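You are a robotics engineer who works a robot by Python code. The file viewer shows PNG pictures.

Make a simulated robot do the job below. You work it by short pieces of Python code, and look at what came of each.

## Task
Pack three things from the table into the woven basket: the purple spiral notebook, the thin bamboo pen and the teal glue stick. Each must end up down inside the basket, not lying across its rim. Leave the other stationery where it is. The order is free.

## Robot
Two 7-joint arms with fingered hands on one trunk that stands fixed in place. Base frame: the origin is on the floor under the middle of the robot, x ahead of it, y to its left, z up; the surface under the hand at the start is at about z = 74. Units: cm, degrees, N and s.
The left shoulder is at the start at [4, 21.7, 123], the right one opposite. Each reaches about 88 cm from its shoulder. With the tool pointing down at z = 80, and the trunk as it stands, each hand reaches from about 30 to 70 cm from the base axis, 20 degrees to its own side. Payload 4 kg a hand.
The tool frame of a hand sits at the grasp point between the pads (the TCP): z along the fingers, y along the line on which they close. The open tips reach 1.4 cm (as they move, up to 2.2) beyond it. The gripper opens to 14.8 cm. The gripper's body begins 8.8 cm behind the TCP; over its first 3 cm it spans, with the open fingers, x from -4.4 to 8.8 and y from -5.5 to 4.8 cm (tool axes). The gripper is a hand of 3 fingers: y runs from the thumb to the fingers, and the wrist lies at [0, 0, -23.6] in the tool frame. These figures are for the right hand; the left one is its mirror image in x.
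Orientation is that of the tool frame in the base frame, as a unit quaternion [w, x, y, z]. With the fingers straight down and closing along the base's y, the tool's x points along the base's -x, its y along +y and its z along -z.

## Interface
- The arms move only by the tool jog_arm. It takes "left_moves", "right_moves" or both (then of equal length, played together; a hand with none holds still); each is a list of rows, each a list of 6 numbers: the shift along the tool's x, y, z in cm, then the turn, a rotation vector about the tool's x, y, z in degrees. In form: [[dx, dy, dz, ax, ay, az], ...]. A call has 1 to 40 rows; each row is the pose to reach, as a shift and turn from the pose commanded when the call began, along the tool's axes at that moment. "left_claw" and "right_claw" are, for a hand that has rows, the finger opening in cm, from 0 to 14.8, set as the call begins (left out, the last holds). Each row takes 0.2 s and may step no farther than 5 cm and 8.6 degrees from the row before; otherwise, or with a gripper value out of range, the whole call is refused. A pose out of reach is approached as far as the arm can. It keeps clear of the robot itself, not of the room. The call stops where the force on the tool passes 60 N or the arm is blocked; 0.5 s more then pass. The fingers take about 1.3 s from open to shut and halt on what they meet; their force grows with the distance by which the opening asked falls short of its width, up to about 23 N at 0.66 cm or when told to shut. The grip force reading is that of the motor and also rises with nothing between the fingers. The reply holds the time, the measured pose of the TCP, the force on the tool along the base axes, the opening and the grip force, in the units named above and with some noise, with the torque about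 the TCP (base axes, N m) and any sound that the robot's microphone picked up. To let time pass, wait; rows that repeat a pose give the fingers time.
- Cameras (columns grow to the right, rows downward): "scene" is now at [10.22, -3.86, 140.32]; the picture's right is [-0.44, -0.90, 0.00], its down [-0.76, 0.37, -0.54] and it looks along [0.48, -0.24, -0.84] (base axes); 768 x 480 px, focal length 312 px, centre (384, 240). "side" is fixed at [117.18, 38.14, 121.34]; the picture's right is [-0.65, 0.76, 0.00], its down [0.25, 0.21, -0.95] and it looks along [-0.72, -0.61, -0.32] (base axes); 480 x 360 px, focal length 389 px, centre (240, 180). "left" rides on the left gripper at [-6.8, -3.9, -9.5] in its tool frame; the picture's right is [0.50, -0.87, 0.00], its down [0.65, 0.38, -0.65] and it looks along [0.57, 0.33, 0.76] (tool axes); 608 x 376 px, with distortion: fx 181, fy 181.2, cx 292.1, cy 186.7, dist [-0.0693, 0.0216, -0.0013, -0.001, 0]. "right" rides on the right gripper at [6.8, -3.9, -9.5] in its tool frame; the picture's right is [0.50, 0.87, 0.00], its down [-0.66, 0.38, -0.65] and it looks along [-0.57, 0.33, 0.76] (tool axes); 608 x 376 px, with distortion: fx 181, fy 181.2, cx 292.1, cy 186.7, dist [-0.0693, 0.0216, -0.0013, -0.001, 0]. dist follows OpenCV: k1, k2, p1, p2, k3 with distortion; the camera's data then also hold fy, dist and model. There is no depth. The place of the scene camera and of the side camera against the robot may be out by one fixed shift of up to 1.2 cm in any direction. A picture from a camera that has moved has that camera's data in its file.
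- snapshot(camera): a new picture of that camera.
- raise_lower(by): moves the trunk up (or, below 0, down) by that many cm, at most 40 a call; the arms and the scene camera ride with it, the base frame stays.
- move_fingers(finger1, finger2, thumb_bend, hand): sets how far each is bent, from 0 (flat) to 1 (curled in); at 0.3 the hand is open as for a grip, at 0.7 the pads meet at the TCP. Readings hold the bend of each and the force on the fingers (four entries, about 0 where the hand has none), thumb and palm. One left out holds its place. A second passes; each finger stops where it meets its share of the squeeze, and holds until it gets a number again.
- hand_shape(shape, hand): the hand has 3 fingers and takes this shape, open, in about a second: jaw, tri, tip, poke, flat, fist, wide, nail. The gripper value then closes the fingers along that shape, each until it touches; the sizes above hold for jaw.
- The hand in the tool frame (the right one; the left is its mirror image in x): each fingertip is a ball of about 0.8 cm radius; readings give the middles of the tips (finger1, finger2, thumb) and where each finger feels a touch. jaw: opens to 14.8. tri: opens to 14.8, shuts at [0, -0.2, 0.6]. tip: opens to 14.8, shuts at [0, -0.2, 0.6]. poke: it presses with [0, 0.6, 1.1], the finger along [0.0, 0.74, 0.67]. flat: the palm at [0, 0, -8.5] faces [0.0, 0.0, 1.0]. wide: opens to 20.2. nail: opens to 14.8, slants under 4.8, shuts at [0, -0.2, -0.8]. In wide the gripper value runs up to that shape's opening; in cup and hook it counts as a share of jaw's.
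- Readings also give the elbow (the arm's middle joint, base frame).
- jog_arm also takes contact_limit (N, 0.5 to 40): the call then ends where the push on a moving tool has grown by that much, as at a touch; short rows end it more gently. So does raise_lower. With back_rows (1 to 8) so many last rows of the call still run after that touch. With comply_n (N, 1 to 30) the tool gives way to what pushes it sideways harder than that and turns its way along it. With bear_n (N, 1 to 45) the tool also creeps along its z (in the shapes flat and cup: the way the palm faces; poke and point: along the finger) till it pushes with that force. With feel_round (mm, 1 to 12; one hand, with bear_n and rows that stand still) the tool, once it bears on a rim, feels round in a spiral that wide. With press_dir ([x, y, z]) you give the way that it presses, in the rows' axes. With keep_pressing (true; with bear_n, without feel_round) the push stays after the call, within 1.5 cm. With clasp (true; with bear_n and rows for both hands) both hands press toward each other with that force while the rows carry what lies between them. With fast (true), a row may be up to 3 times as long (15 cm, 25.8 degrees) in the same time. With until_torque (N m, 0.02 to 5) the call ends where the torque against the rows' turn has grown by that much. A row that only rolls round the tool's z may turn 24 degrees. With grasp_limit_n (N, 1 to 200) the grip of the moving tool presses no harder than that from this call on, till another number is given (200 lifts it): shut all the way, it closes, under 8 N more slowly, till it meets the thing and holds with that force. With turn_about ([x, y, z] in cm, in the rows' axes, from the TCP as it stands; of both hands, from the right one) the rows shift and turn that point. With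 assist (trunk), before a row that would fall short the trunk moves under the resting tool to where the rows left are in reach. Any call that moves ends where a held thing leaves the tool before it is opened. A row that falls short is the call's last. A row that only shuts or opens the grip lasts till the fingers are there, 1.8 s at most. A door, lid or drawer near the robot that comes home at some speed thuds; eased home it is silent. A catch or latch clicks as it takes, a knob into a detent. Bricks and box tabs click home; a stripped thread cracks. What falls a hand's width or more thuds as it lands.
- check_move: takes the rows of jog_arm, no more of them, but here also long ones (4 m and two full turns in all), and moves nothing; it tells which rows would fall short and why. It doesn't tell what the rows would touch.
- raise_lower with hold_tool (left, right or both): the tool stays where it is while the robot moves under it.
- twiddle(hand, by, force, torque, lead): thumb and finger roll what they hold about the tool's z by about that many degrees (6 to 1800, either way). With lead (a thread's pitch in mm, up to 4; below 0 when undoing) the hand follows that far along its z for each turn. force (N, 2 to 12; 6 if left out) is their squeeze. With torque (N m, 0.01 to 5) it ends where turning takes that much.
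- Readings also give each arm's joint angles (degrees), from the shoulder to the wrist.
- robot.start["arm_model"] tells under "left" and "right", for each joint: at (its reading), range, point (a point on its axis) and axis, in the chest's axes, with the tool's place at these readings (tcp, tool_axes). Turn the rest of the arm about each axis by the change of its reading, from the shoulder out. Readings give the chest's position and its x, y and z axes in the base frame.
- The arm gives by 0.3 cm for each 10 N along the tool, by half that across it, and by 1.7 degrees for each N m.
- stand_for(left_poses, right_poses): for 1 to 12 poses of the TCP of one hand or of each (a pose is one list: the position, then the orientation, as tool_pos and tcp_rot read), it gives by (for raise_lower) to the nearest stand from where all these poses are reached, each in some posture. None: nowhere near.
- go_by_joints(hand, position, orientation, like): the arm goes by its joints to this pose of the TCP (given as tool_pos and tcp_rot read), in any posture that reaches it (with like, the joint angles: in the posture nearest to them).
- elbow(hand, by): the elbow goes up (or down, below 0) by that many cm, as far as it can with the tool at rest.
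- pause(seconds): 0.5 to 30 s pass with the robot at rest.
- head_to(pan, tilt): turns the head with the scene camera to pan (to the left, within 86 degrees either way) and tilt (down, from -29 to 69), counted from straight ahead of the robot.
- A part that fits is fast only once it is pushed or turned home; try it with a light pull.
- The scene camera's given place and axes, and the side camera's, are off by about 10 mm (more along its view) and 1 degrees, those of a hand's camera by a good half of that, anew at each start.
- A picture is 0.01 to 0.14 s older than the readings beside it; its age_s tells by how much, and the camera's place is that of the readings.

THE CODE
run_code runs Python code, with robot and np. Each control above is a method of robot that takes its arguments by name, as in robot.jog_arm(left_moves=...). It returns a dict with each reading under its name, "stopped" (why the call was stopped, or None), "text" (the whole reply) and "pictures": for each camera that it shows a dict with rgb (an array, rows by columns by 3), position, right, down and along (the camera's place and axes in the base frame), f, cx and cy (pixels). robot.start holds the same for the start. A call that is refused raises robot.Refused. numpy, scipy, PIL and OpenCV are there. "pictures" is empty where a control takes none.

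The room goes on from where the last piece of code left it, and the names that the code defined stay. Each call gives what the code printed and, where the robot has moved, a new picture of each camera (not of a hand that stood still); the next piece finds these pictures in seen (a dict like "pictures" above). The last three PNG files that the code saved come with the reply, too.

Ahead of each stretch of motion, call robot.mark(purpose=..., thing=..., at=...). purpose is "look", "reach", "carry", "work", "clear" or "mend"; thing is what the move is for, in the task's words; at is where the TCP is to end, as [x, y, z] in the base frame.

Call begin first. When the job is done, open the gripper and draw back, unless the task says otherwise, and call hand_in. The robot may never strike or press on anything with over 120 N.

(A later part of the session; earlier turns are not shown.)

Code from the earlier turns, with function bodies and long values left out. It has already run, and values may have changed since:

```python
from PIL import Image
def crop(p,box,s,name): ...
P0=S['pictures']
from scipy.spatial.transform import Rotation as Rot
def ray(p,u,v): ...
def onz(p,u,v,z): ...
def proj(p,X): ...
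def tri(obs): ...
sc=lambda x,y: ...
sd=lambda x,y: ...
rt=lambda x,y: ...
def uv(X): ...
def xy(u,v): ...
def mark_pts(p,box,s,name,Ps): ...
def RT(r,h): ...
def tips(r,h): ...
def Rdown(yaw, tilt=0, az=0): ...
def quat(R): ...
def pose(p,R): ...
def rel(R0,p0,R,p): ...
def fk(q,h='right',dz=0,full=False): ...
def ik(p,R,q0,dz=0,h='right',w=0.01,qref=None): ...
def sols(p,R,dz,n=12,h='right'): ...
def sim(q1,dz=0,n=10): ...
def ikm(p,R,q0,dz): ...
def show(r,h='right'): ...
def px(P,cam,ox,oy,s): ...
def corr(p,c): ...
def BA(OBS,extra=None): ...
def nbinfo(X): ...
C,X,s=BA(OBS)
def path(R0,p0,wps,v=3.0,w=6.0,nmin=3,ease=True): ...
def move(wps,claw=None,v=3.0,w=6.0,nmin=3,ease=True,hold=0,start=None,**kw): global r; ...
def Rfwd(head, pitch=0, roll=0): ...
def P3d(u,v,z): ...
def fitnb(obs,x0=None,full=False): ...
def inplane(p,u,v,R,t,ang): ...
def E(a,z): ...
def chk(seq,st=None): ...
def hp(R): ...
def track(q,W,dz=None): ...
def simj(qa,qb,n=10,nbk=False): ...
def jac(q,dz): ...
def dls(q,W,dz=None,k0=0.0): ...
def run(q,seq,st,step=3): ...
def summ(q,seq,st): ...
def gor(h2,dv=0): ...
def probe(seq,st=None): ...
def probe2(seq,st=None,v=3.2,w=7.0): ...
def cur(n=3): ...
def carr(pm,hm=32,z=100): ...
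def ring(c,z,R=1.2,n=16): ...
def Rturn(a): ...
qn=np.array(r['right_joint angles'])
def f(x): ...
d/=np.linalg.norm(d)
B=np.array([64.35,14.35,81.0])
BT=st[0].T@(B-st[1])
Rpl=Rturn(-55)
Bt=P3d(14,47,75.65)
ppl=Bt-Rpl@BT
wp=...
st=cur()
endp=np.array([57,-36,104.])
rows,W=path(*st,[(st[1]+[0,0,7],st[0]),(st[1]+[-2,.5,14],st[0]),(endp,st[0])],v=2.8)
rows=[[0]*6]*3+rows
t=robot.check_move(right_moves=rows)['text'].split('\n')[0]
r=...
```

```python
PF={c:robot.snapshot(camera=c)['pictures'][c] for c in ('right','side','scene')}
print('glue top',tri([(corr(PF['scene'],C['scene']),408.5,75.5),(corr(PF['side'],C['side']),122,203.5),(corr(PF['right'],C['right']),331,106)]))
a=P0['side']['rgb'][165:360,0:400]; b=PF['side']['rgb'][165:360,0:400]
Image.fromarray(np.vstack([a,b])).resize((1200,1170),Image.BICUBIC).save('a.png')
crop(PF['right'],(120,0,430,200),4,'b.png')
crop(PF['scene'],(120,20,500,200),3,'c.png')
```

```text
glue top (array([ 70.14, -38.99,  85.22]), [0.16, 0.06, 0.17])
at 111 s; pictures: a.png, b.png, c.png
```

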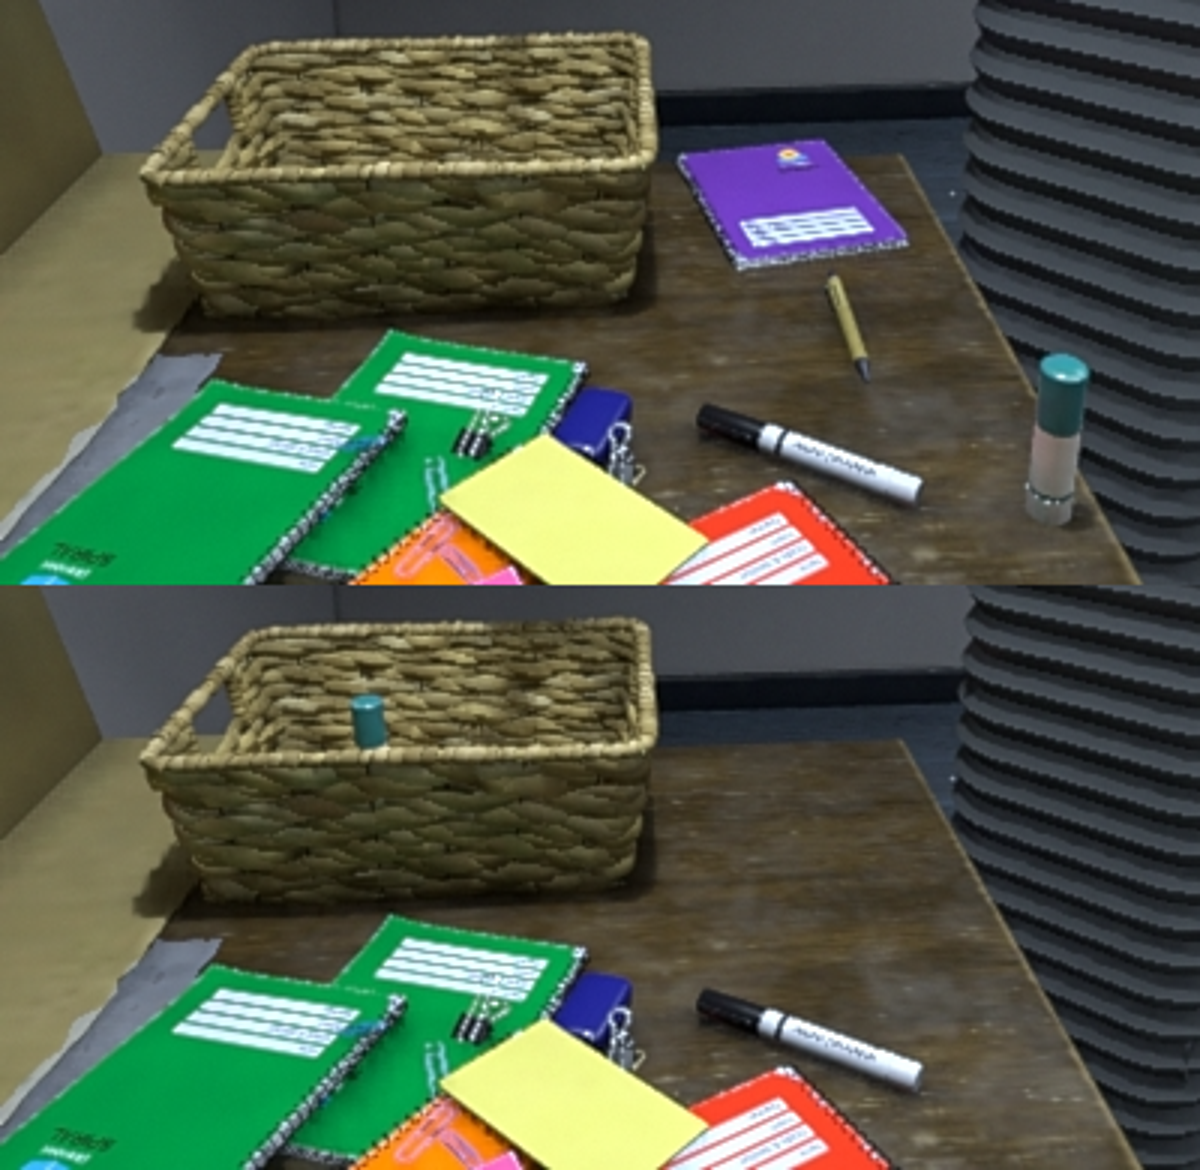

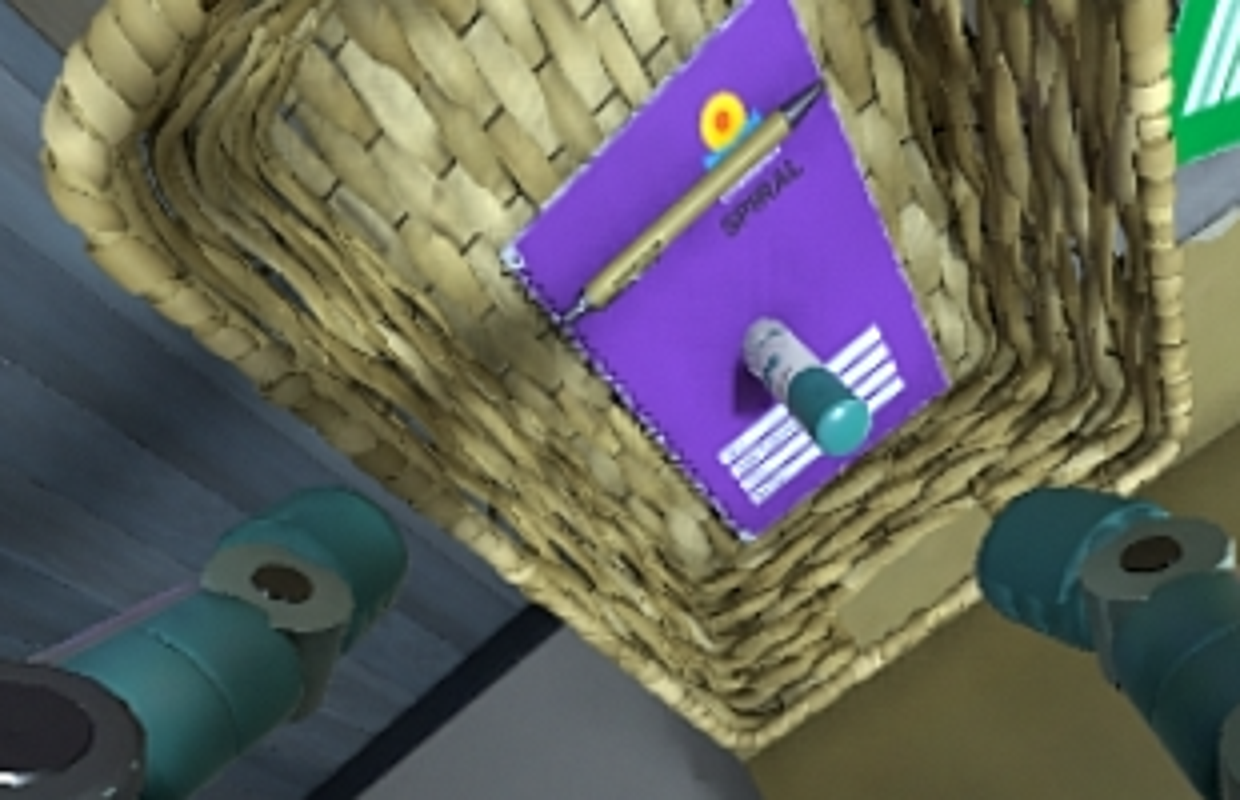

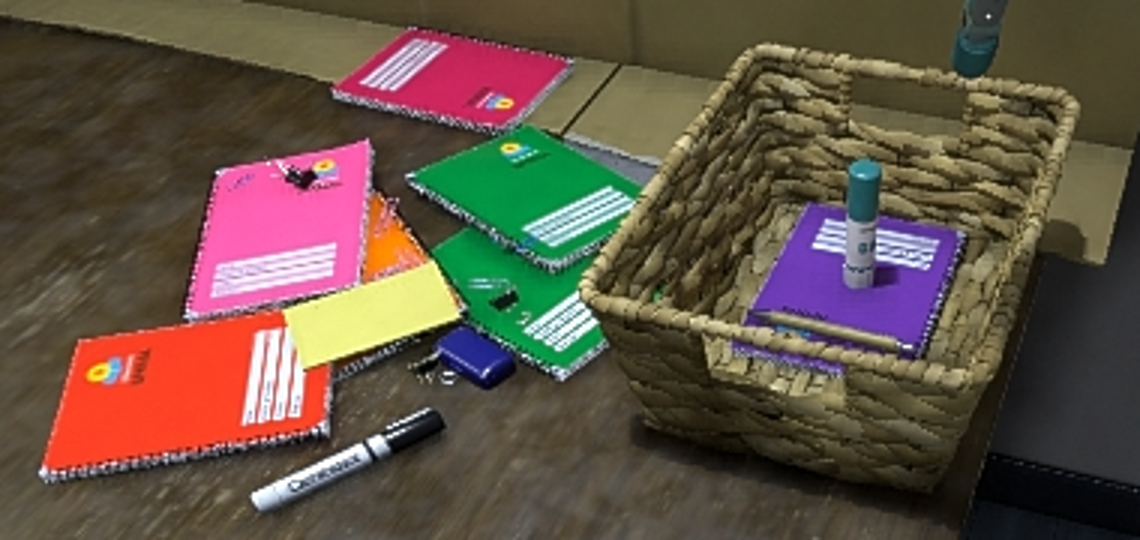

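Request:
hand_in()

```text
Handed in.
```

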